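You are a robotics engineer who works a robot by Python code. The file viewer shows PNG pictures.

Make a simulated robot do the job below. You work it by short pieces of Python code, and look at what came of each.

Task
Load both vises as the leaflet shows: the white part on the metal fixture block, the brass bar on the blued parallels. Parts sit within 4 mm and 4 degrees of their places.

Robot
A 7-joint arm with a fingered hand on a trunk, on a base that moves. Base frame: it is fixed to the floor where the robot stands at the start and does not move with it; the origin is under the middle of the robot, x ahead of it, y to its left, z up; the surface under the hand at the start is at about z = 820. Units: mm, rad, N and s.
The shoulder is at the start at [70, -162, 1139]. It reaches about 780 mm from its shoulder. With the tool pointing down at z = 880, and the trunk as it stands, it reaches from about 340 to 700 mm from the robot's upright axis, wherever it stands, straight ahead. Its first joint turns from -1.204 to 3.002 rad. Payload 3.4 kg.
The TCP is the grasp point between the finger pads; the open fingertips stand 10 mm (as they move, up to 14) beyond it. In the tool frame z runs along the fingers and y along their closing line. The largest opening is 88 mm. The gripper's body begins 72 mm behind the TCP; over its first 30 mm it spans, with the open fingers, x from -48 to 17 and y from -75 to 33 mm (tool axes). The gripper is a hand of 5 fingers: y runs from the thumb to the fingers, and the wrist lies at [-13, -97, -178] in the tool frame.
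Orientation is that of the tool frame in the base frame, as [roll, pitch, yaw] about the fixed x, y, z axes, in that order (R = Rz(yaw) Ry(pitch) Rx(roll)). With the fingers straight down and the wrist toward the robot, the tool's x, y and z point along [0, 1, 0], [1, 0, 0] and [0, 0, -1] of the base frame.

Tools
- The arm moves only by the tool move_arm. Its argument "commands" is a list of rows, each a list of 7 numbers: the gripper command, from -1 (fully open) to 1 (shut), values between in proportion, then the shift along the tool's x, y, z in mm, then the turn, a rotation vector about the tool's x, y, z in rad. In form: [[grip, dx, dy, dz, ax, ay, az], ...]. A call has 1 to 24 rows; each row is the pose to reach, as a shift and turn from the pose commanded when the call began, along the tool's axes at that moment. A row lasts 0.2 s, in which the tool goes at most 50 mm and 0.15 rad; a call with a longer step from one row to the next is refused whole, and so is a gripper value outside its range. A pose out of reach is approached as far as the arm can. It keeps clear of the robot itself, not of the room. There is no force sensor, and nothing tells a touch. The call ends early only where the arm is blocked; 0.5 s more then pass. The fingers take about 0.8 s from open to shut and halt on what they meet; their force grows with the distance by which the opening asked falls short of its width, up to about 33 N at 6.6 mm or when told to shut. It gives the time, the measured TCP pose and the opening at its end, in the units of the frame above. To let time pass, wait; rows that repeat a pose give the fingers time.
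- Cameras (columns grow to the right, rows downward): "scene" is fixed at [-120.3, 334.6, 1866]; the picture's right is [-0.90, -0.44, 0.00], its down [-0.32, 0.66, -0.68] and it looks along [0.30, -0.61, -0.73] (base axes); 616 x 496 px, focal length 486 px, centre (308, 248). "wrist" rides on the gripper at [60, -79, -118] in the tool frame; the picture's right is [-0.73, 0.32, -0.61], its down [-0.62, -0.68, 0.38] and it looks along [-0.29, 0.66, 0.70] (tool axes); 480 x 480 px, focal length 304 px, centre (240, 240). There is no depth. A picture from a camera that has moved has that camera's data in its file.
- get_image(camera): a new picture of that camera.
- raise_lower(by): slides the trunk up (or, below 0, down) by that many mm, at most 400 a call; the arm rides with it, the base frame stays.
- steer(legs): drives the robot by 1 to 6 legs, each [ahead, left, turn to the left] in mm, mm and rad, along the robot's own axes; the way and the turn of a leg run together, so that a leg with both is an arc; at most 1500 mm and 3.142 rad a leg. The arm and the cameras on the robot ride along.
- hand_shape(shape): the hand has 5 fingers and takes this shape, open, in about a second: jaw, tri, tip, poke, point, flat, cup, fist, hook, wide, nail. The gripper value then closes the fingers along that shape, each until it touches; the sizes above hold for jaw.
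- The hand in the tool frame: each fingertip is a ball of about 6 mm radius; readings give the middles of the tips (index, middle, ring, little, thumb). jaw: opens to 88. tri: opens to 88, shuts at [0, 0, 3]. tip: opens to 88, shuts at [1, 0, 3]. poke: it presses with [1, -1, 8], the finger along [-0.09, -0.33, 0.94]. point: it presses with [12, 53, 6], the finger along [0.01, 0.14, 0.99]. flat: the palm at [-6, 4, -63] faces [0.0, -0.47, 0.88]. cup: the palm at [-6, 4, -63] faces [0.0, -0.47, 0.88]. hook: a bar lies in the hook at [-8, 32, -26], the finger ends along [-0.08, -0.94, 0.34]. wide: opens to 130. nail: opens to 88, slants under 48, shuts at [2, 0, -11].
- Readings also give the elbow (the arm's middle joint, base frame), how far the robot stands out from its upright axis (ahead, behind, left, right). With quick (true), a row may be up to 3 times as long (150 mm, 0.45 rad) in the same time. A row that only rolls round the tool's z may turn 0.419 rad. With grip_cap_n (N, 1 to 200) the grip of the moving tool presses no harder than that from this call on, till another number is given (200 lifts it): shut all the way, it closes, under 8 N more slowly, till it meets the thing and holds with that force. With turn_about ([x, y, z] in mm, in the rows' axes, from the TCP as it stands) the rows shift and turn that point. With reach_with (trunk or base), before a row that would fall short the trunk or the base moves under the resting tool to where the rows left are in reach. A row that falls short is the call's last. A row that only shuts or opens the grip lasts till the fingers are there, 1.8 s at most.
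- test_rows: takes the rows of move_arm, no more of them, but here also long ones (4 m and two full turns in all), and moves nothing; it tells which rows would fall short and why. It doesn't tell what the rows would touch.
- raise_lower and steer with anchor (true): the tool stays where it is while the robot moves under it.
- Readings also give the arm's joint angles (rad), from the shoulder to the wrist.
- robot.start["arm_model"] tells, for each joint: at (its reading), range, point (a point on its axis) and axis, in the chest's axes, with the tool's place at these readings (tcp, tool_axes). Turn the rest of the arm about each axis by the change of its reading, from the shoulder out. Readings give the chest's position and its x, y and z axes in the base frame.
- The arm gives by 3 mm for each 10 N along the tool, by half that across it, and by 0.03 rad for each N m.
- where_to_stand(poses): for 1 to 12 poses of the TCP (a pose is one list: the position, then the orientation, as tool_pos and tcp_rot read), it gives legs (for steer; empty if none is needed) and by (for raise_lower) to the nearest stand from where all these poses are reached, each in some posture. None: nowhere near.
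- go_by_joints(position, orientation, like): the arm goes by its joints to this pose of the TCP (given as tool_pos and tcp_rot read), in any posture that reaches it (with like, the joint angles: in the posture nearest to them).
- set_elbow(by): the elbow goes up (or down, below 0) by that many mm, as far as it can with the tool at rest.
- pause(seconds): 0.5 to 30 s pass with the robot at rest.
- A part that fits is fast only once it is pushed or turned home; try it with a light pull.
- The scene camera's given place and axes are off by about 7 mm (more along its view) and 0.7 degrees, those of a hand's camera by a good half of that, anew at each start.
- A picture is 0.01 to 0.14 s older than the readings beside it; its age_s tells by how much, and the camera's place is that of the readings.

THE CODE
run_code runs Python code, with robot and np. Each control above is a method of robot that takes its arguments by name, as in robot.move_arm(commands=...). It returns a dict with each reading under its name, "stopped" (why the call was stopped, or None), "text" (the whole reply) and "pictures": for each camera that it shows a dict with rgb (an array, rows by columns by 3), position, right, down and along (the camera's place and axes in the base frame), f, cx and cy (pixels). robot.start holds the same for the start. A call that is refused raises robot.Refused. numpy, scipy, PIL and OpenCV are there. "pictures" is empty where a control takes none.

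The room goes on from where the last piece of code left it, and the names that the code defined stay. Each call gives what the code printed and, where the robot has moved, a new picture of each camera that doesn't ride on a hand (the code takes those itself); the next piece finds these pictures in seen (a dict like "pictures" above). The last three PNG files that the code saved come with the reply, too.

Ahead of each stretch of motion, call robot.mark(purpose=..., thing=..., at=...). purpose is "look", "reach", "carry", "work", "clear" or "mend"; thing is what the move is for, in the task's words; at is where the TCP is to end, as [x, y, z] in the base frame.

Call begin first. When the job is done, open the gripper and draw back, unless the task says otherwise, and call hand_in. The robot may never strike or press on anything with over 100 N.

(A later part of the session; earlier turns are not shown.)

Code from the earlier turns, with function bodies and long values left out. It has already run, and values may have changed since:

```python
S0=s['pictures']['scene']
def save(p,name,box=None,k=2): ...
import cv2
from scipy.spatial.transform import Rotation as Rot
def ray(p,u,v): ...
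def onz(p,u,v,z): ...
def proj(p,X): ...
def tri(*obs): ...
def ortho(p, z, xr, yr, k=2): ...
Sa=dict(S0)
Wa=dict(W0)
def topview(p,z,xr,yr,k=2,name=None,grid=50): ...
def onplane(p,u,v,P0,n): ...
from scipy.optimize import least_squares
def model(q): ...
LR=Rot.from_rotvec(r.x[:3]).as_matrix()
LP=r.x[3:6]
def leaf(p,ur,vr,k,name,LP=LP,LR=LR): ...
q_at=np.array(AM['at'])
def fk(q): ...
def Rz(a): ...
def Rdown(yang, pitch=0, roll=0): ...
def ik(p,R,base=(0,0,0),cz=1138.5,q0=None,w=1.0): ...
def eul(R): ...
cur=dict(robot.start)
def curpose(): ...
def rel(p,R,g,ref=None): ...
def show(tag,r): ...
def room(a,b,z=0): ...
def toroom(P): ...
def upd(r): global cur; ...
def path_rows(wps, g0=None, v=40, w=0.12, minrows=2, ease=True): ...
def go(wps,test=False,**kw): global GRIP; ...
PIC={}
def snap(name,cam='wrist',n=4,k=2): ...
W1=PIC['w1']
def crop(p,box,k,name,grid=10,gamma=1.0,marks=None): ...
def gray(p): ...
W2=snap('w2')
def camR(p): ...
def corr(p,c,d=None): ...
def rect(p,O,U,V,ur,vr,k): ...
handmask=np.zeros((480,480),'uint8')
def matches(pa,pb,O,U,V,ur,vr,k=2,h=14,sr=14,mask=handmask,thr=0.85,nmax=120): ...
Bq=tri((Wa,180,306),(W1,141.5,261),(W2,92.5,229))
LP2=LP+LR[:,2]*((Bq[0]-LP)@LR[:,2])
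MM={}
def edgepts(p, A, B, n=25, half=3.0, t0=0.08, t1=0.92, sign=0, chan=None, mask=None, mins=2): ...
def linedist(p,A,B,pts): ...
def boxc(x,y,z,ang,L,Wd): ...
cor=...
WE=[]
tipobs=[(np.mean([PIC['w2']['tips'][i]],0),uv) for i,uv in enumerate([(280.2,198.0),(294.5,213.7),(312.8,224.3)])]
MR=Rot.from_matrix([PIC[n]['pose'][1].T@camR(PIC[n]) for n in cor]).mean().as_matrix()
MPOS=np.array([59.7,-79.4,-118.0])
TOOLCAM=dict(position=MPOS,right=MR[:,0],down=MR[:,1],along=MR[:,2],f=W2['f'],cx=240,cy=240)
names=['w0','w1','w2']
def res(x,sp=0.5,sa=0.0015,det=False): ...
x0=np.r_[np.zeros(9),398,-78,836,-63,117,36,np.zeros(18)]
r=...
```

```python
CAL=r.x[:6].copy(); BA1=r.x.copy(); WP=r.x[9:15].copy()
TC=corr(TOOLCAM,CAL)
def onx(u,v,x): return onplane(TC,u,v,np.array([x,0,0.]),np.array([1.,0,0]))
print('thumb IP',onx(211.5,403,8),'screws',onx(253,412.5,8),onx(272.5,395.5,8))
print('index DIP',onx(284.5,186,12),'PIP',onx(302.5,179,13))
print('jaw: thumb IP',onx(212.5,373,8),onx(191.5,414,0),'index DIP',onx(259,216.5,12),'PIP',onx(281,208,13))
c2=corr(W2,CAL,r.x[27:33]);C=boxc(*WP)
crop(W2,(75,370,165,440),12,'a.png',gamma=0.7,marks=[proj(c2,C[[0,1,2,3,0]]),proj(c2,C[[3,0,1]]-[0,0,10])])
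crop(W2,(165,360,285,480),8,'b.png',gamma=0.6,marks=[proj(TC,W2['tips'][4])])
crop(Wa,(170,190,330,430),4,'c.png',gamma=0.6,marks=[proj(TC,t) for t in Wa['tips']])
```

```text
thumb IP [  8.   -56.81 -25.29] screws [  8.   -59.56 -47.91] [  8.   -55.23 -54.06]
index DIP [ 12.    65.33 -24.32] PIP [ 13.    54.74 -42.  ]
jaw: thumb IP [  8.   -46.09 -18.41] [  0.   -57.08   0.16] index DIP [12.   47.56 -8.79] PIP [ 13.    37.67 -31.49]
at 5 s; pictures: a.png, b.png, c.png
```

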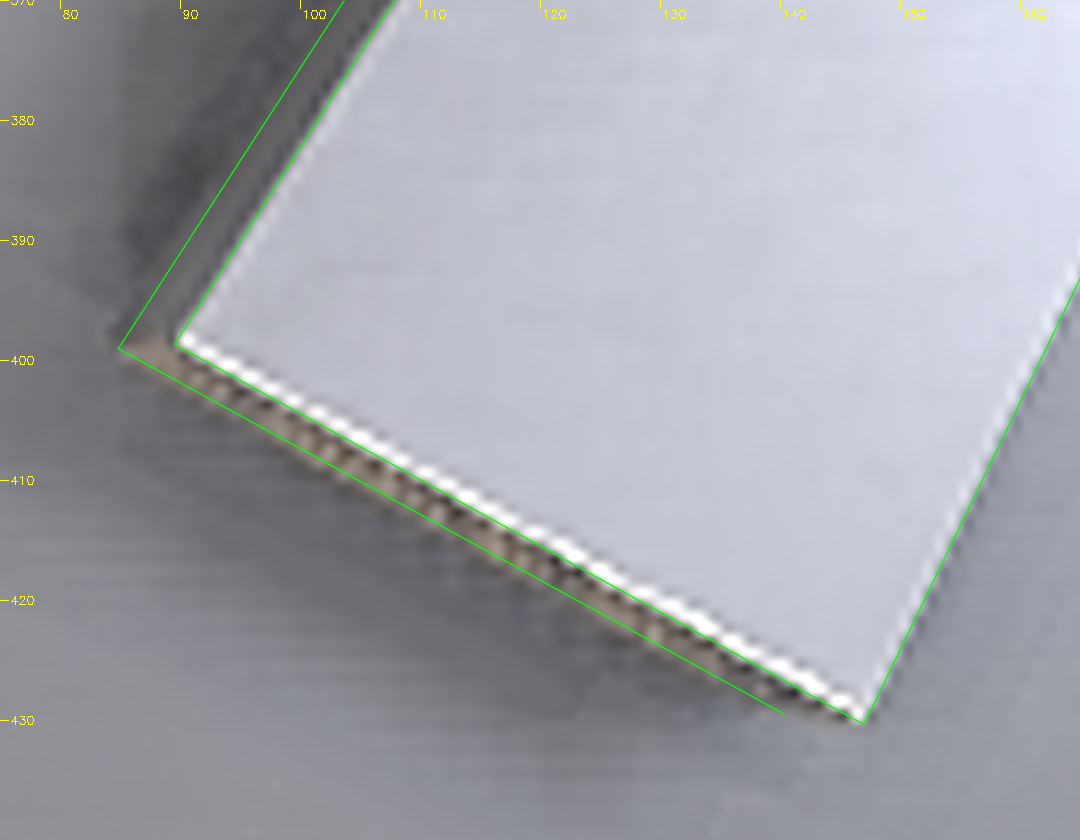

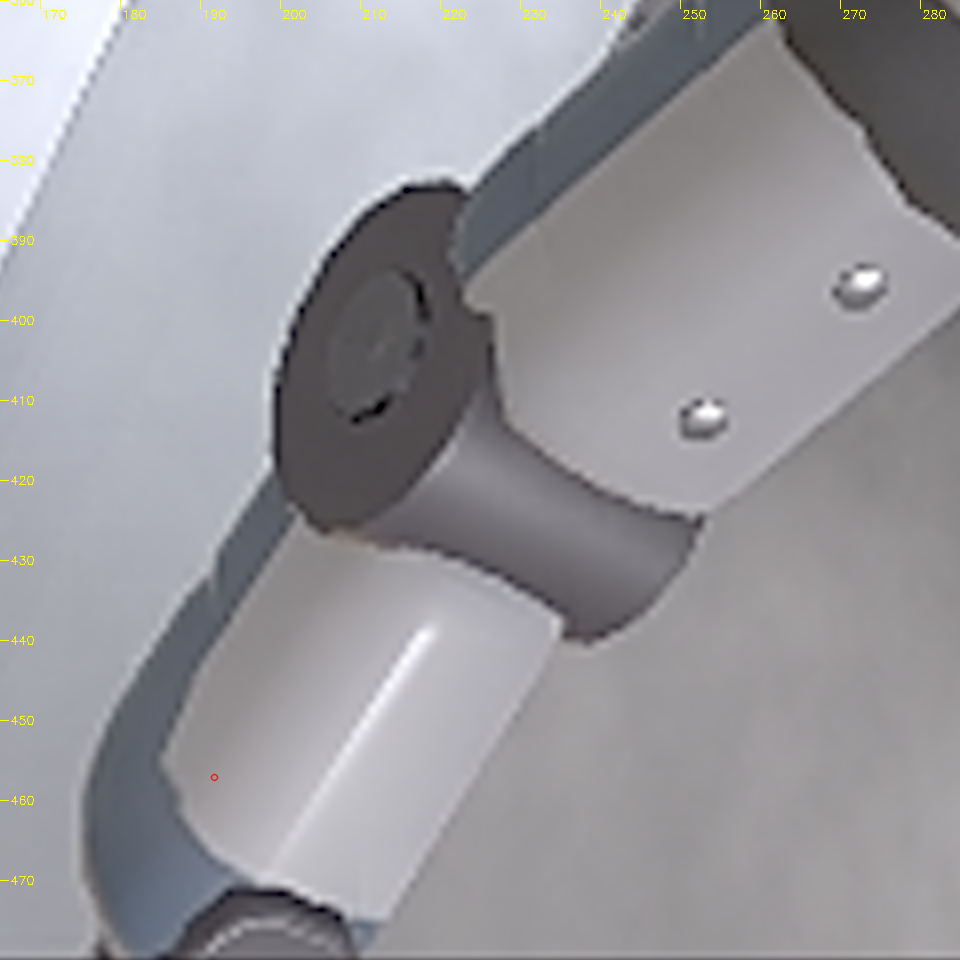

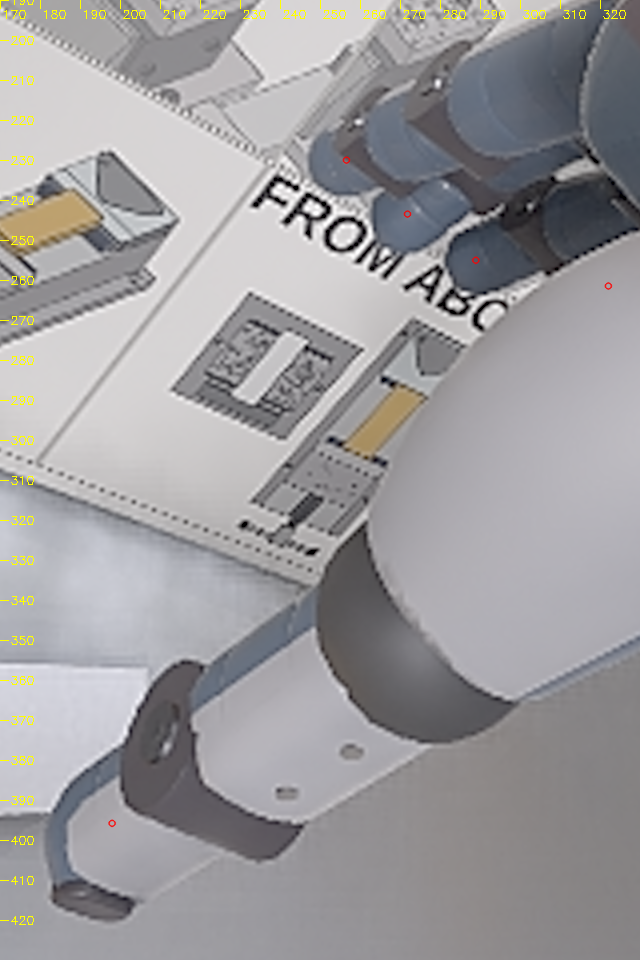

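```python
robot.mark(purpose='reach',thing='white part',at=[397.7,-74.7,832])
upd(robot.hand_shape(shape='tri')); print(cur['fingertips'])
def gv(w,full=88.): return float(np.clip(1-2*w/full,-1,1))
GRIP=-1.0
go([([397.7,-74.7,868],Rdown(26.5),gv(60))],w=0.14)
print(cur['fingertips'])
W3=snap('w3')
```

```text
t 5.7 stop None pos [396.4 -77.6 904.8] yang -62.84 z [ 0.  0. -1.] gap 83.3 q [2.114, 0.089, -2.368, 2.159, 1.564, -1.323, 2.957] elb [346.0, -168.7, 1280.6] base [1.5, 2.6, 0.002] chest [1.1, -0.9, 1139.5]
[[7.7, 50.1, 1.0], [-7.1, 51.7, 2.5], [-20.5, -6.4, -40.5], [-29.8, -6.9, -46.1], [1.1, -50.4, 1.6]]
t 8.8 stop None pos [398.5 -73.6 868.5] yang 26.37 z [-0. -0. -1.] gap 60.6 q [1.934, 0.651, -2.433, 2.393, 0.469, -0.892, 1.765] elb [320.0, -336.6, 1206.9] base [1.5, 2.6, 0.002] chest [0.5, -1.6, 1138.5]
[[6.9, 36.0, 3.6], [-6.9, 35.9, 3.6], [-20.8, -5.1, -45.9], [-30.5, -5.8, -52.0], [0.8, -37.7, 3.8]]
at 9 s; pictures: scene, w3.png
```

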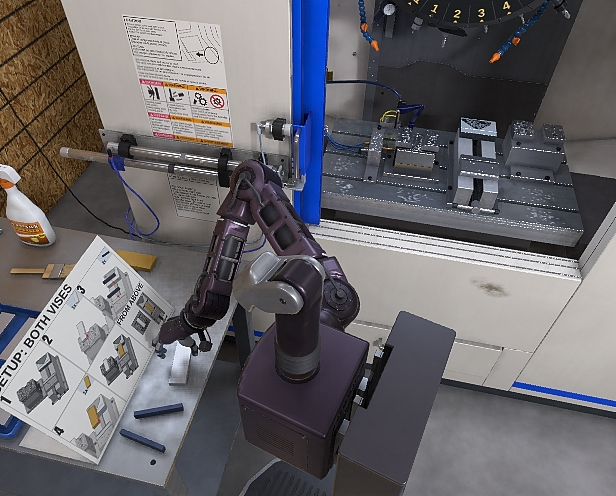

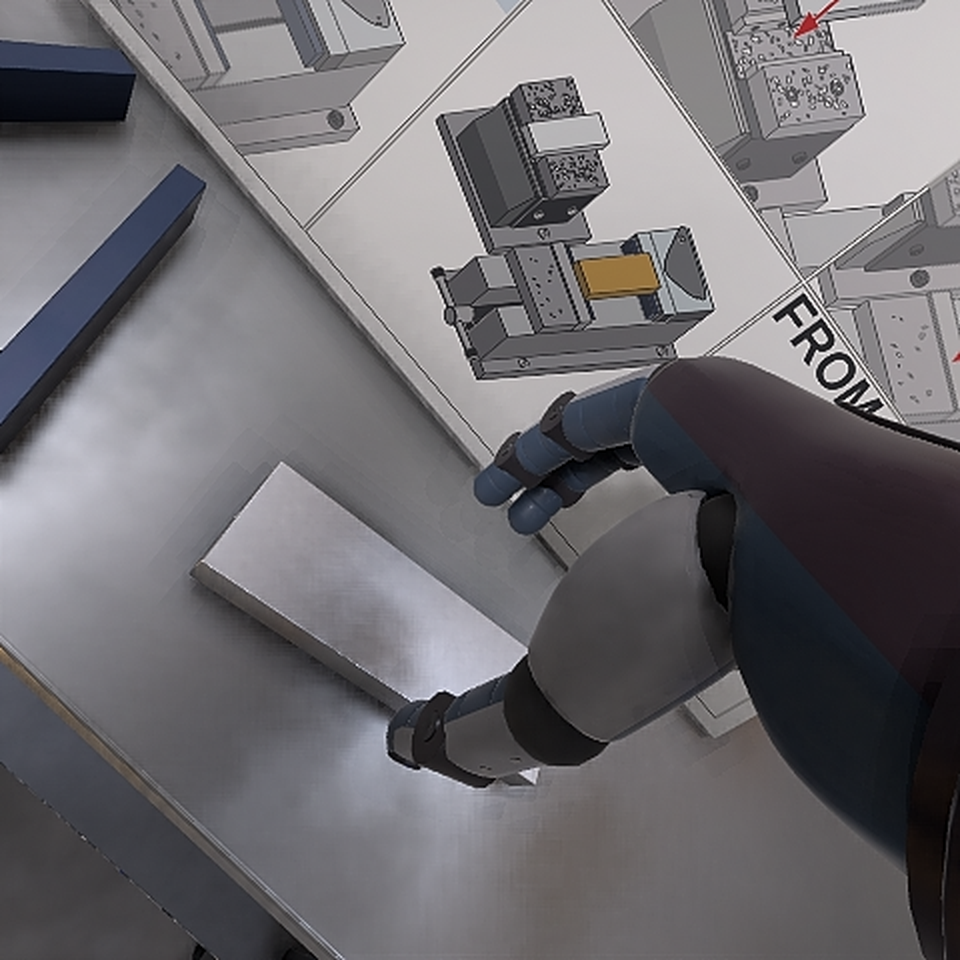

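```python
c3=corr(W3,CAL);C=boxc(*WP);uv=proj(c3,C);print(uv)
crop(W3,(225,205,295,275),12,'b.png',gamma=0.7,marks=[proj(TC,t) for t in W3['tips'][:2]])
WE=[e for e in WE if e[0]!='w3']
WE.append(('w3',3,edgepts(W3,(101,280.5),(140.5,231),n=12,half=2,sign=1)))
WE.append(('w3',0,edgepts(W3,(140.5,231),(262,322),n=12,half=2,sign=1,t1=0.8)))
WE.append(('w3',2,edgepts(W3,(203,349),(101,280.5),n=12,half=2,sign=1)))
nrm=LR[:,2]+BA1[6]*LR[:,0]+BA1[7]*LR[:,1];nrm/=np.linalg.norm(nrm);LP3=LP2+BA1[8]*LR[:,2]
LU=LR[:,0]-nrm*(LR[:,0]@nrm);LU/=np.linalg.norm(LU);LV=np.cross(LU,nrm)
print(nrm,LU,LV)
def uncorr_matches(a,b,*args,**kw): return matches(corr(PIC[a],CAL),corr(PIC[b],CAL),*args,**kw)
for a,b in (('w0','w3'),('w1','w3'),('w2','w3')):
    MM[a,b]=uncorr_matches(a,b,LP3,LU,LV,(-100,280),(-20,260),sr=10,nmax=60); print(a,b,len(MM[a,b]))
names=['w0','w1','w2','w3']
r=least_squares(res,np.r_[BA1,np.zeros(6)],args=(0.5,0.0015),loss='soft_l1',x_scale='jac')
print('cal deg',np.degrees(r.x[:3]),r.x[3:6],'part',r.x[9:15]); print(r.x[15:].reshape(-1,6)*[57,57,57,1,1,1])
a,b,c=res(r.x,det=True);print(np.median(np.abs(a)),b.std(),c, np.sqrt(np.diag(np.linalg.inv(r.jac.T@r.jac)))[[3,4,5,9,10,11,13]])
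c3=corr(W3,r.x[:6],r.x[33:39]);C=boxc(*r.x[9:15])
crop(W3,(85,220,285,400),5,'a.png',gamma=0.8,marks=[proj(c3,C[[0,1,2,3,0]]),proj(c3,C[[2,3,0]]-[0,0,10])]+[q for e in WE if e[0]=='w3' for q in e[2]])
for n in names:
    p=PIC[n];P,R=p['pose'];print(R.T@(p['position']-P))
```

```text
[[138.73 233.  ]
 [279.74 339.71]
 [265.58 394.24]
 [ 98.77 282.98]]
[-0.84 -0.21  0.51] [ 0.24 -0.97  0.01] [-0.49 -0.13 -0.86]
w0 w3 58
w1 w3 57
w2 w3 3
cal deg [-0.03 -0.01  0.01] [-1.83 -1.18 -4.83] part [398.51 -76.22 833.46 -63.2  119.49  37.61]
[[ 0.01  0.05  0.   -0.23  0.13 -0.76]
 [ 0.02 -0.07 -0.04  0.88 -0.79  0.59]
 [-0.1   0.03  0.1  -0.03  0.34  0.77]
 [-0.02  0.06 -0.03 -0.21  0.02 -0.6 ]]
0.0630847144523301 0.13435733095859514 [ 0.65  0.3  -0.86 -0.61  0.34  0.32] [0.6  0.66 1.12 0.58 0.58 1.5  0.83]
[  59.81  -80.42 -118.21]
[  58.26  -80.81 -117.75]
[  59.26  -79.76 -118.27]
[  59.89  -80.39 -119.35]
at 9 s; pictures: b.png, a.png
```

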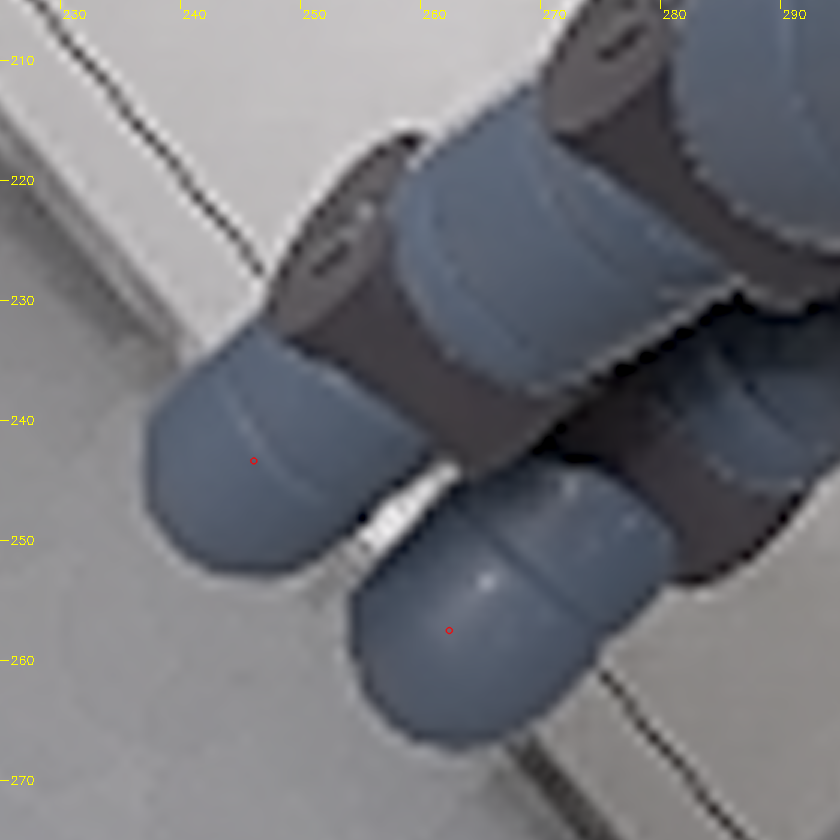

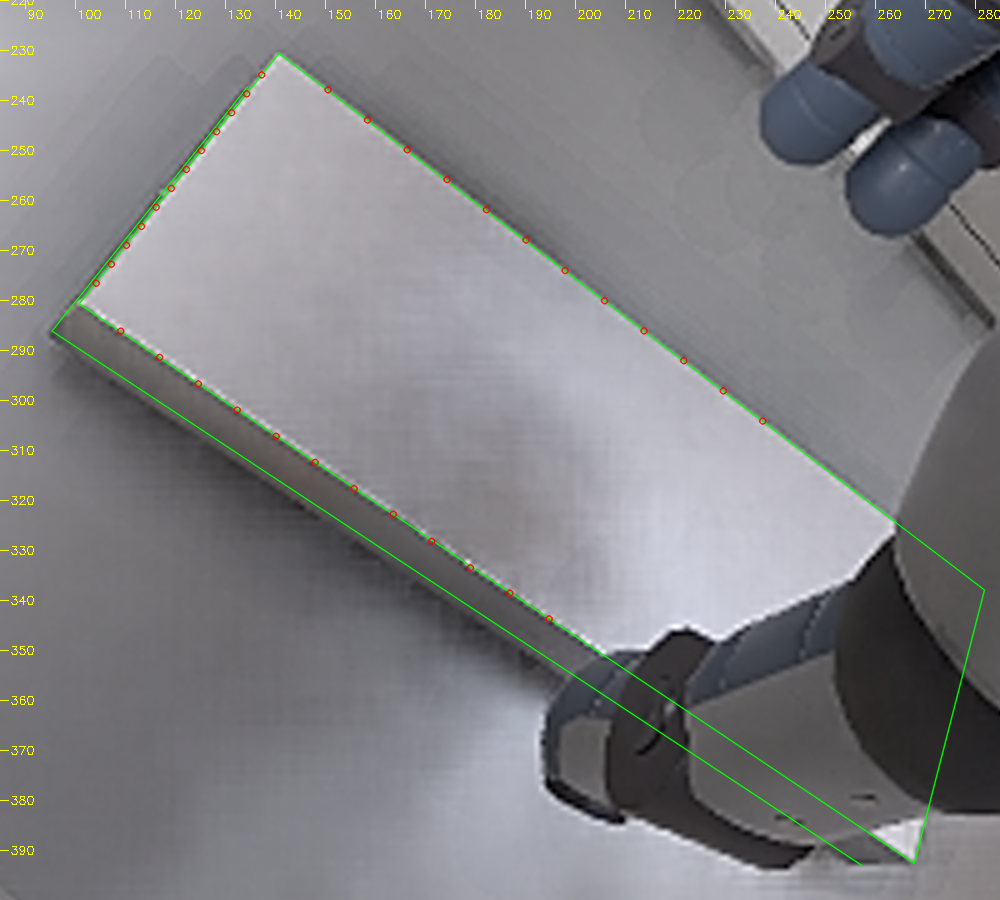

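```python
CAL=r.x[:6].copy();BA2=r.x.copy();WP=r.x[9:15].copy();TC=corr(TOOLCAM,CAL)
Rg=Rdown(26.8)
go([([398.5,-76.2,833.2],Rg,gv(54))],v=20)
def grip(g,cap=None,n=1):
    global GRIP
    kw={} if cap is None else dict(grip_cap_n=cap)
    r=robot.move_arm(commands=[[g,0,0,0,0,0,0]]*n,**kw);GRIP=g;return upd(r)
grip(1.0,15);print(cur['fingertips'])
W4=snap('w4')
```

```text
t 9.9 stop None pos [399.  -75.7 834.5] yang 26.94 z [ 0.  0. -1.] gap 54.7 q [1.731, 0.717, -2.337, 2.34, 0.382, -0.937, 1.674] elb [316.5, -349.0, 1158.6] base [1.5, 2.6, 0.002] chest [0.5, -1.6, 1138.2]
t 11.2 stop None pos [398.8 -75.8 834.2] yang 26.83 z [ 0.  0. -1.] gap 33.2 q [1.73, 0.717, -2.339, 2.34, 0.38, -0.937, 1.676] elb [316.5, -349.0, 1158.6] base [1.5, 2.6, 0.002] chest [0.5, -1.5, 1138.2]
[[7.5, 21.9, 4.1], [-7.4, 22.1, 3.1], [-21.2, -6.0, -48.9], [-30.8, -6.8, -54.9], [0.1, -22.9, 2.3]]
at 11 s; pictures: scene, w4.png
```

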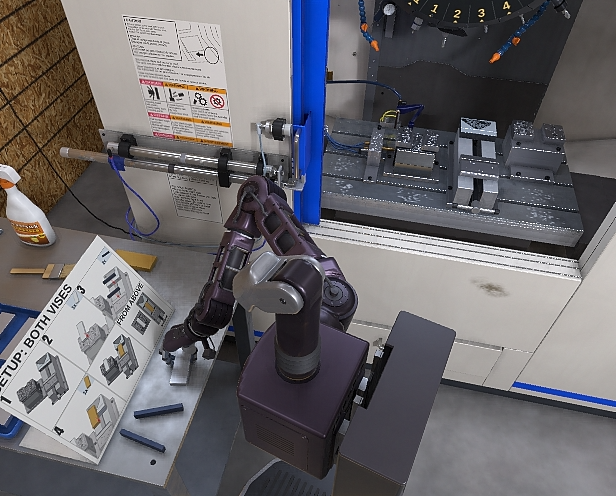

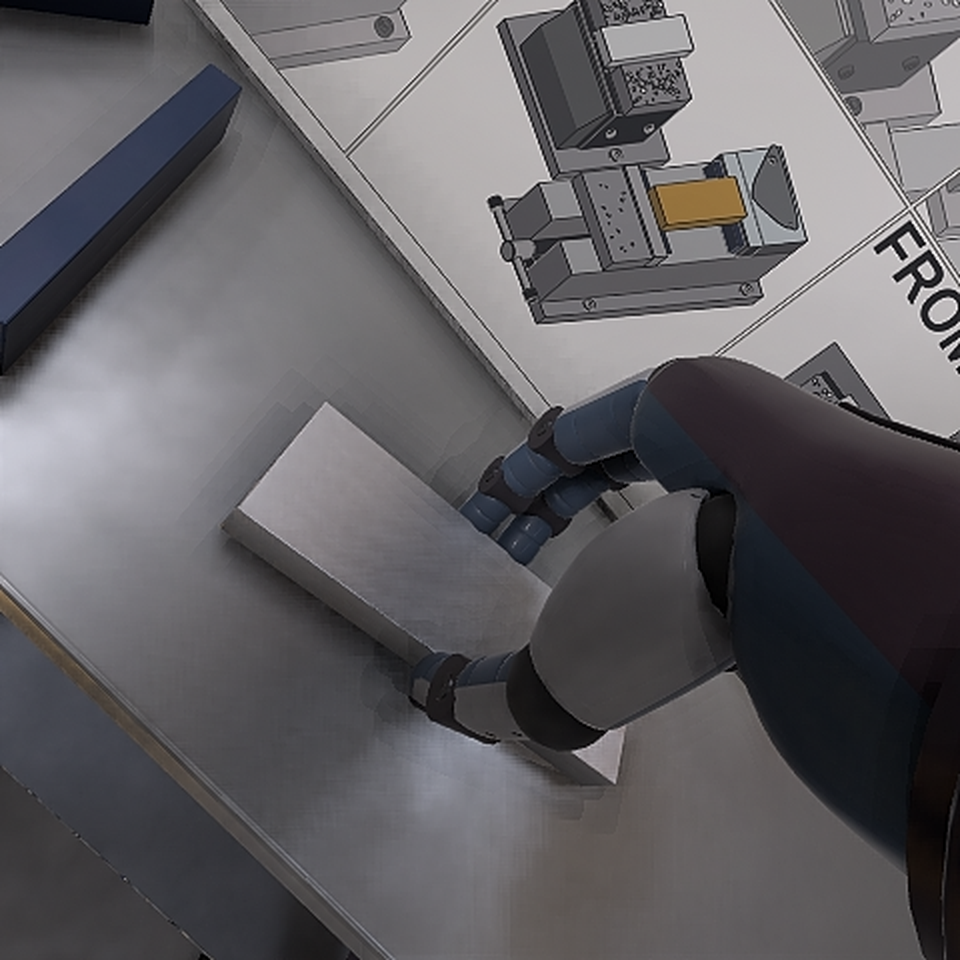

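```python
def toolcam(p):
    q=dict(TC);q['rgb']=p['rgb'];return q
E4=[(3,edgepts(W4,(118,255),(162.5,201),n=12,half=2.5,sign=1)),(0,edgepts(W4,(162.5,201),(230,254),n=12,half=2.5,sign=1)),(2,edgepts(W4,(215,326),(118,255),n=12,half=2.5,sign=1)),(1,edgepts(W4,(312.5,368),(307.5,391.5),n=5,half=2,sign=1,t0=.2,t1=.8)),(2,edgepts(W4,(307.5,391.5),(288,377),n=5,half=2,sign=1,t0=.2,t1=.8))]
def fitbox(cam,E,x0,L,Wd,free=(0,1,2,3,4,5)):
    # box top face in cam's frame: centre x0[:3], rotvec x0[3:]; long axis = x
    loc=np.array([[L/2,Wd/2,0],[-L/2,Wd/2,0],[-L/2,-Wd/2,0],[L/2,-Wd/2,0]])
    def cs(y):
        x=np.array(x0,float);x[list(free)]=y
        return x,x[:3]+Rot.from_rotvec(x[3:]).apply(loc)
    f=lambda y:np.concatenate([linedist(cam,cs(y)[1][i],cs(y)[1][(i+1)%4],pts) for i,pts in E if len(pts)])
    r=least_squares(f,np.array(x0,float)[list(free)],loss='soft_l1',f_scale=0.3,x_scale='jac');x,C=cs(r.x)
    print('centre',x[:3],'rot deg',np.degrees(x[3:]),'rms %.2f'%f(r.x).std());return x,C
for L,Wd in ((119.5,37.6),(117,36.8)):
    x,C=fitbox(TC,E4,[0,0,1,0,0,0],L,Wd); x,C=fitbox(TC,E4,[0,0,1,0,0,0],L,Wd,free=(0,1,2,5))
crop(W4,(190,225,300,375),8,'a.png',gamma=0.6,marks=[proj(TC,C[[0,1,2,3,0]]),proj(TC,C[[2,3,0]]+[0,0,10])]+[proj(TC,cur['fingertips'][i]) for i in (0,1,4)])
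```

```text
centre [-0.4  -1.1   0.28] rot deg [0.06 0.15 0.12] rms 0.06
centre [-0.41 -1.02  0.39] rot deg [0.   0.   0.21] rms 0.07
centre [ 0.93 -2.8  -2.26] rot deg [0.04 0.15 0.12] rms 0.06
centre [ 0.92 -2.73 -2.15] rot deg [0.   0.   0.21] rms 0.07
at 11 s; pictures: a.png
```

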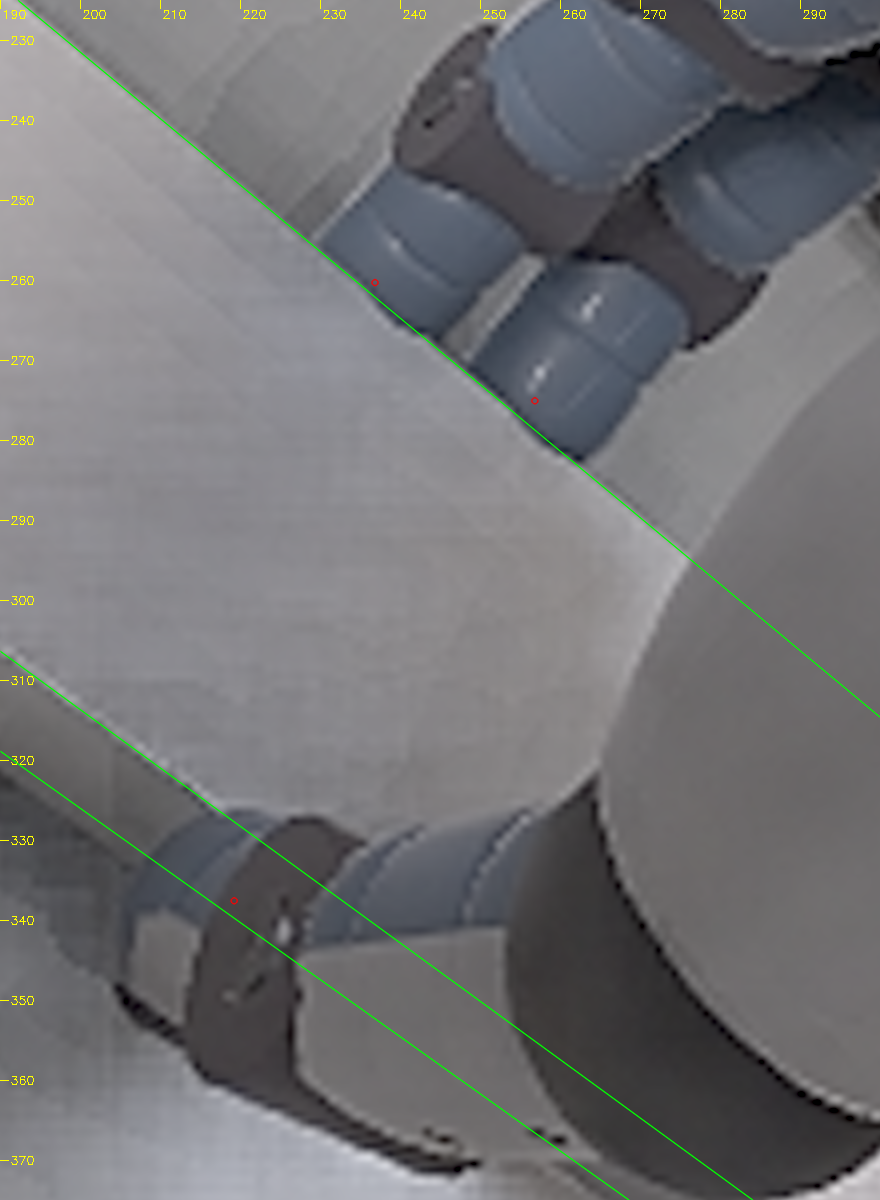

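```python
def bestik(p,R,base,cz,seeds=None):
    best=None
    for q0 in seeds or [q_at,np.array([1.5,0.8,-1.8,1.7,0.9,-1.0,1.4]),np.array([1.4,0.8,-1.7,1.6,2.0,-1.05,-1.0])]:
        r=ik(p,R,base=base,cz=cz,q0=q0)
        if best is None or (r[2]-r[1])>(best[2]-best[1]): best=r
    return best
for (bx,by,h) in ((-150,-410,-76),(-150,-410,-50),(-250,-410,-50),(-250,-410,-76),(-250,-410,-30),(-350,-410,-40),(-350,-380,-40)):
  for cz in (1138,1300):
    b=room(bx,by); B=(b[0],b[1],np.radians(h))
    show(('fix',bx,by,h,cz),bestik(room(-107,-961,990),Rdown(13.5),B,cz))
crop(W1,(340,110,480,260),6,'a.png');crop(W2,(230,0,480,190),4,'b.png')
SS=snap('s1','scene',k=0);crop(SS,(150,100,340,270),6,'c.png')
```

```text
('fix', -150, -410, -76, 1138) [ 1.65  0.34 -1.61  1.19  2.1  -1.11 -0.82] err 0.0 marg 0.30 elb [-190. -849. 1161.] wr [  29. -994. 1168.]
('fix', -150, -410, -76, 1300) [ 1.29  0.29 -1.53  1.06  1.88 -0.98 -0.98] err 0.0 marg 0.43 elb [-176. -838. 1216.] wr [  29. -994. 1168.]
('fix', -150, -410, -50, 1138) [ 1.67  1.06 -1.61  1.62  1.99 -1.07 -0.63] err 0.0 marg 0.34 elb [-211. -888. 1155.] wr [  29. -994. 1168.]
('fix', -150, -410, -50, 1300) [ 1.16  0.99 -1.43  1.52  1.81 -0.85 -0.79] err 0.0 marg 0.56 elb [-201. -883. 1228.] wr [  29. -994. 1168.]
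('fix', -250, -410, -50, 1138) [ 1.66  0.78 -1.61  1.49  1.91 -1.01 -0.48] err 0.0 marg 0.40 elb [-223. -923. 1158.] wr [  29. -994. 1168.]
('fix', -250, -410, -50, 1300) [ 1.22  0.73 -1.46  1.38  1.7  -0.84 -0.62] err 0.0 marg 0.58 elb [-215. -912. 1219.] wr [  29. -994. 1168.]
('fix', -250, -410, -76, 1138) [ 1.63  0.04 -1.57  0.94  2.04 -1.11 -0.76] err 0.0 marg 0.30 elb [-196. -859. 1156.] wr [  29. -994. 1168.]
('fix', -250, -410, -76, 1300) [ 1.28 -0.03 -1.5   0.77  1.83 -0.99 -0.96] err 0.0 marg 0.38 elb [-179. -841. 1215.] wr [  29. -994. 1168.]
('fix', -250, -410, -30, 1138) [ 1.69  1.33 -1.61  1.73  1.86 -1.04 -0.41] err 0.0 marg 0.38 elb [-226. -935. 1149.] wr [  29. -994. 1168.]
('fix', -250, -410, -30, 1300) [ 1.12  1.25 -1.46  1.63  1.76 -0.68 -0.58] err 0.0 marg 0.73 elb [-213. -933. 1250.] wr [  29. -994. 1168.]
('fix', -350, -410, -40, 1138) [ 1.65  0.75 -1.6   1.39  1.84 -0.99 -0.35] err 0.0 marg 0.42 elb [-230. -950. 1157.] wr [  29. -994. 1168.]
('fix', -350, -410, -40, 1300) [ 1.23  0.69 -1.46  1.28  1.64 -0.8  -0.48] err 0.0 marg 0.61 elb [-222. -938. 1219.] wr [  29. -994. 1168.]
('fix', -350, -380, -40, 1138) [ 1.64  0.7  -1.59  1.21  1.9  -1.03 -0.5 ] err 0.0 marg 0.38 elb [-222. -918. 1156.] wr [  29. -994. 1168.]
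('fix', -350, -380, -40, 1300) [ 1.23  0.64 -1.41  1.09  1.74 -0.85 -0.66] err 0.0 marg 0.56 elb [-213. -904. 1217.] wr [  29. -994. 1168.]
at 11 s; pictures: a.png, b.png, c.png
```

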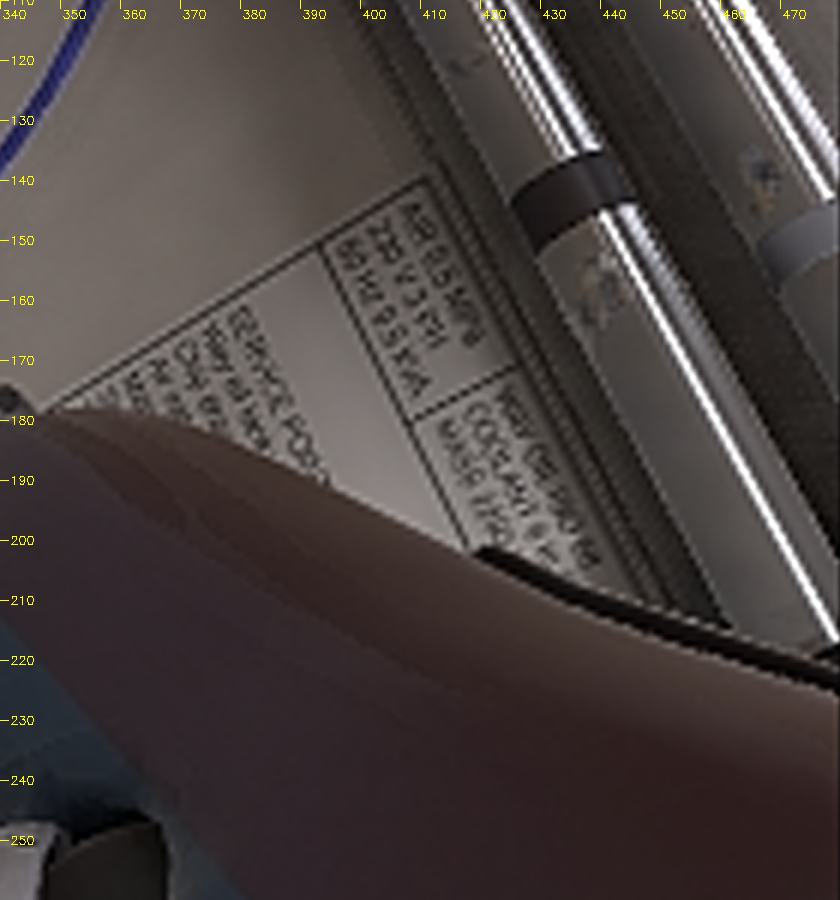

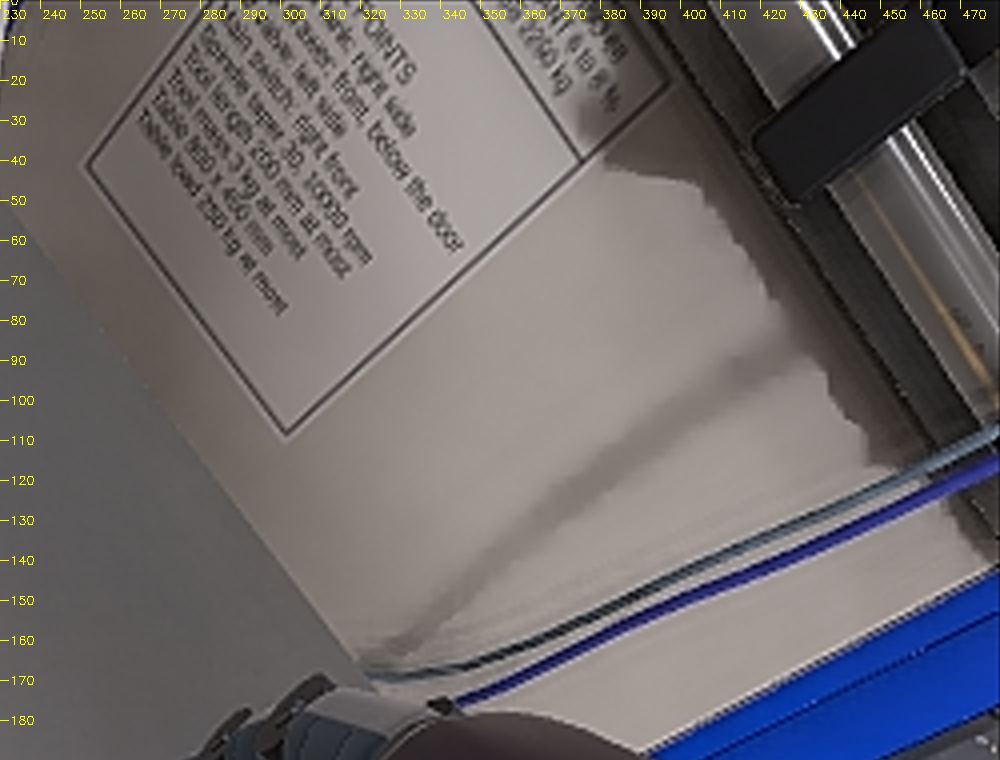

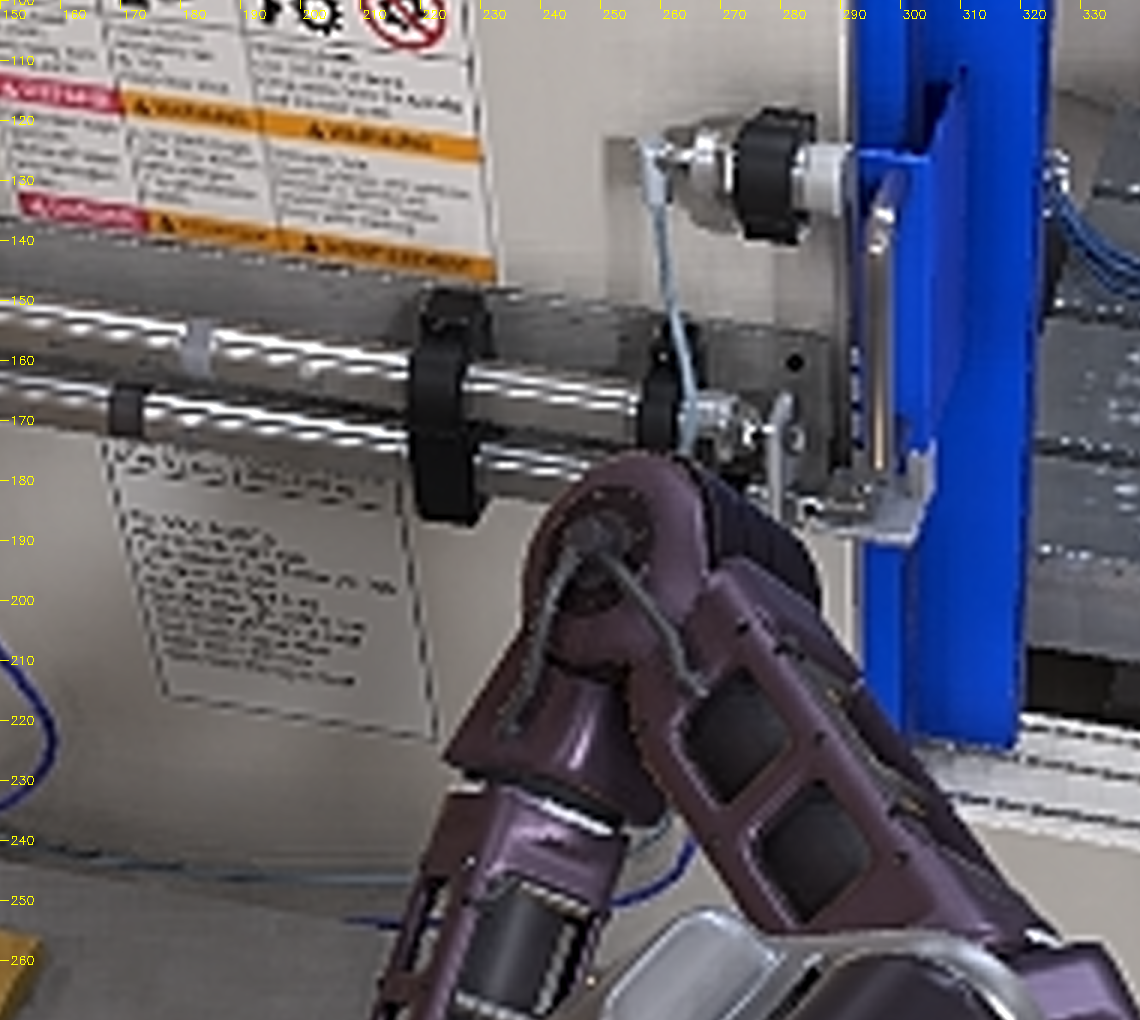

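```python
CW={n:corr(PIC[n],CAL,BA2[15+6*i:21+6*i]) for i,n in enumerate(names)}
Cw=boxc(*WP)
crop(Sa,(110,325,210,475),7,'a.png')
SP=[([(CW['w2'],251.7,41.7)],(177.5,215.5)),([(CW['w2'],301.5,108.5)],(222.8,223.3)),([(CW['w1'],435,143)],(171,168.5)),
    ([(CW['w0'],337.5,446)],(235,269)),([(CW['w0'],411,185.5),(CW['w1'],365,4)],(97.5,235))]
SK=[(Cw[0],(169.2,383.2)),(Cw[1],(178.3,338.4)),(Cw[2],(193.7,338.4)),(Cw[3],(185.6,383.2))]
def sres(c):
    sc=corr(S0,c);o=[]
    for obs,uv in SP: o+=list(np.ravel(tri(*obs,(sc,*uv))[1]))
    for X,uv in SK: o+=list(proj(sc,X)-uv)
    return np.r_[np.array(o)/0.6,c[:3]/0.009,c[3:]/[5,5,9]]
rs=least_squares(sres,np.zeros(6),x_scale='jac');SCAL=rs.x;print(np.degrees(SCAL[:3]),SCAL[3:],rs.fun)
SC=corr(Sa,SCAL)
for obs,uv in SP: X=tri(*obs,(SC,*uv))[0];print(X,toroom(X))
a=onz(SC,442,384,0);b=onz(SC,614,416,0);print('floor',toroom(a),toroom(b))
a=onz(SC,320,238,780);b=onz(SC,580,280,780);print('sill',toroom(a),toroom(b),np.degrees(np.arctan2(*(a-b)[1::-1])))
print('bench',[toroom(onz(SC,u,v,822.5)) for u,v in ((164,486),(238,300),(249,261),(40,228))])
```

```text
[ 0.12  0.58 -0.84] [-1.68  0.92  7.5 ] [-0.1  -0.3   0.15  0.06 -0.   -0.    0.    0.   -0.12 -0.92  0.56  0.14 -0.11  0.12 -0.05 -0.07 -0.08 -3.78  0.73  5.33  0.15 -0.    0.03 -0.37
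  0.1  -0.41  0.11 -0.33  0.27 -0.33  0.22  1.12 -1.63 -0.34  0.18  0.83]
[ 747.61 -513.65  786.84] [ 607.04 -673.98  786.84]
[ 598.96 -548.84  788.18] [ 454.28 -673.49  788.18]
[ 694.16 -480.42 1016.02] [ 562.82 -629.19 1016.02]
[ 445.12 -382.08  821.76] [ 343.63 -475.43  821.76]
[ 642.05 -157.09 1067.79] [ 587.64 -302.63 1067.79]
floor [-396.46 -731.56    0.  ] [-1075.64  -750.2     -0.  ]
sill [ 144.05 -691.41  780.  ] [-624.62 -705.43  780.  ] 14.545144684398196
bench [array([296.74, 100.69, 822.5 ]), array([ 300.69, -373.8 ,  822.5 ]), array([ 314.32, -512.62,  822.5 ]), array([ 961.79, -490.31,  822.5 ])]
at 11 s; pictures: a.png
```

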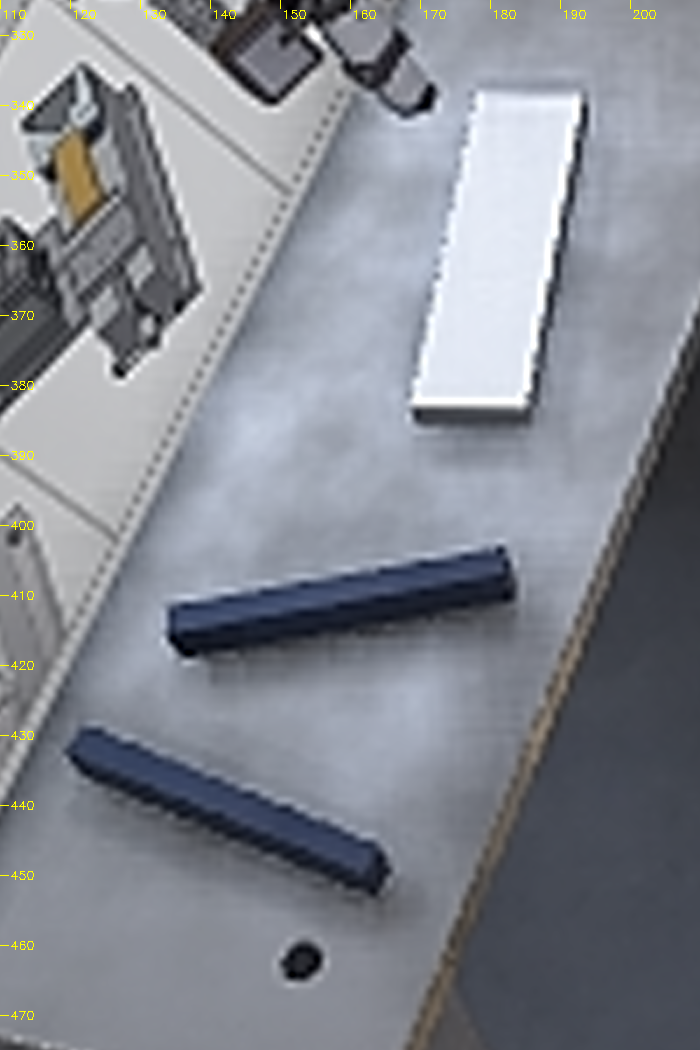

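```python
SP=SP[:4]
rs=least_squares(sres,np.zeros(6),x_scale='jac');SCAL=rs.x;print(np.degrees(SCAL[:3]),SCAL[3:],np.abs(rs.fun).max())
SC=corr(Sa,SCAL)
for obs,uv in SP: X=tri(*obs,(SC,*uv))[0];print(toroom(X))
a=onz(SC,320,238,800);b=onz(SC,580,280,800);print('sill',toroom(a),toroom(b),np.degrees(np.arctan2(*(a-b)[1::-1])))
nrm=LR[:,2]+BA2[6]*LR[:,0]+BA2[7]*LR[:,1];nrm/=np.linalg.norm(nrm);LP3=LP2+BA2[8]*LR[:,2]
LU=np.cross([0,0,1.],nrm);LU/=np.linalg.norm(LU);LU*=np.sign(LU@LR[:,0]);LV=np.cross(LU,nrm);print(LU,np.degrees(np.arctan2(LU[0],-LU[1])),LV)
im,_=rect(CW['w2'],LP3,LU,LV,(145,255),(140,255),10)
crop(dict(rgb=im),(0,0,1100,1150),1,'a.png',grid=50,gamma=0.7)
c4=corr(W4,CAL)
im,_=rect(c4,LP3,LU,LV,(0,140),(140,255),9)
crop(dict(rgb=im),(0,0,1260,1035),1,'b.png',grid=50)
im,_=rect(CW['w1'],LP3,LU,LV,(10,130),(35,135),10)
crop(dict(rgb=im),(0,0,1200,1000),1,'c.png',grid=50)
```

```text
[ 0.1   0.49 -0.49] [3.18 0.56 2.55] 0.9586439165014388
[ 609.21 -681.2   783.88]
[ 454.51 -678.86  785.93]
[ 564.45 -636.39 1014.66]
[ 343.9  -480.09  818.1 ]
sill [ 137.87 -672.66  800.  ] [-616.93 -680.16  800.  ] 14.069116908038213
[ 0.25 -0.97  0.  ] 14.189865641337454 [-0.49 -0.12 -0.87]
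at 11 s; pictures: a.png, b.png, c.png
```

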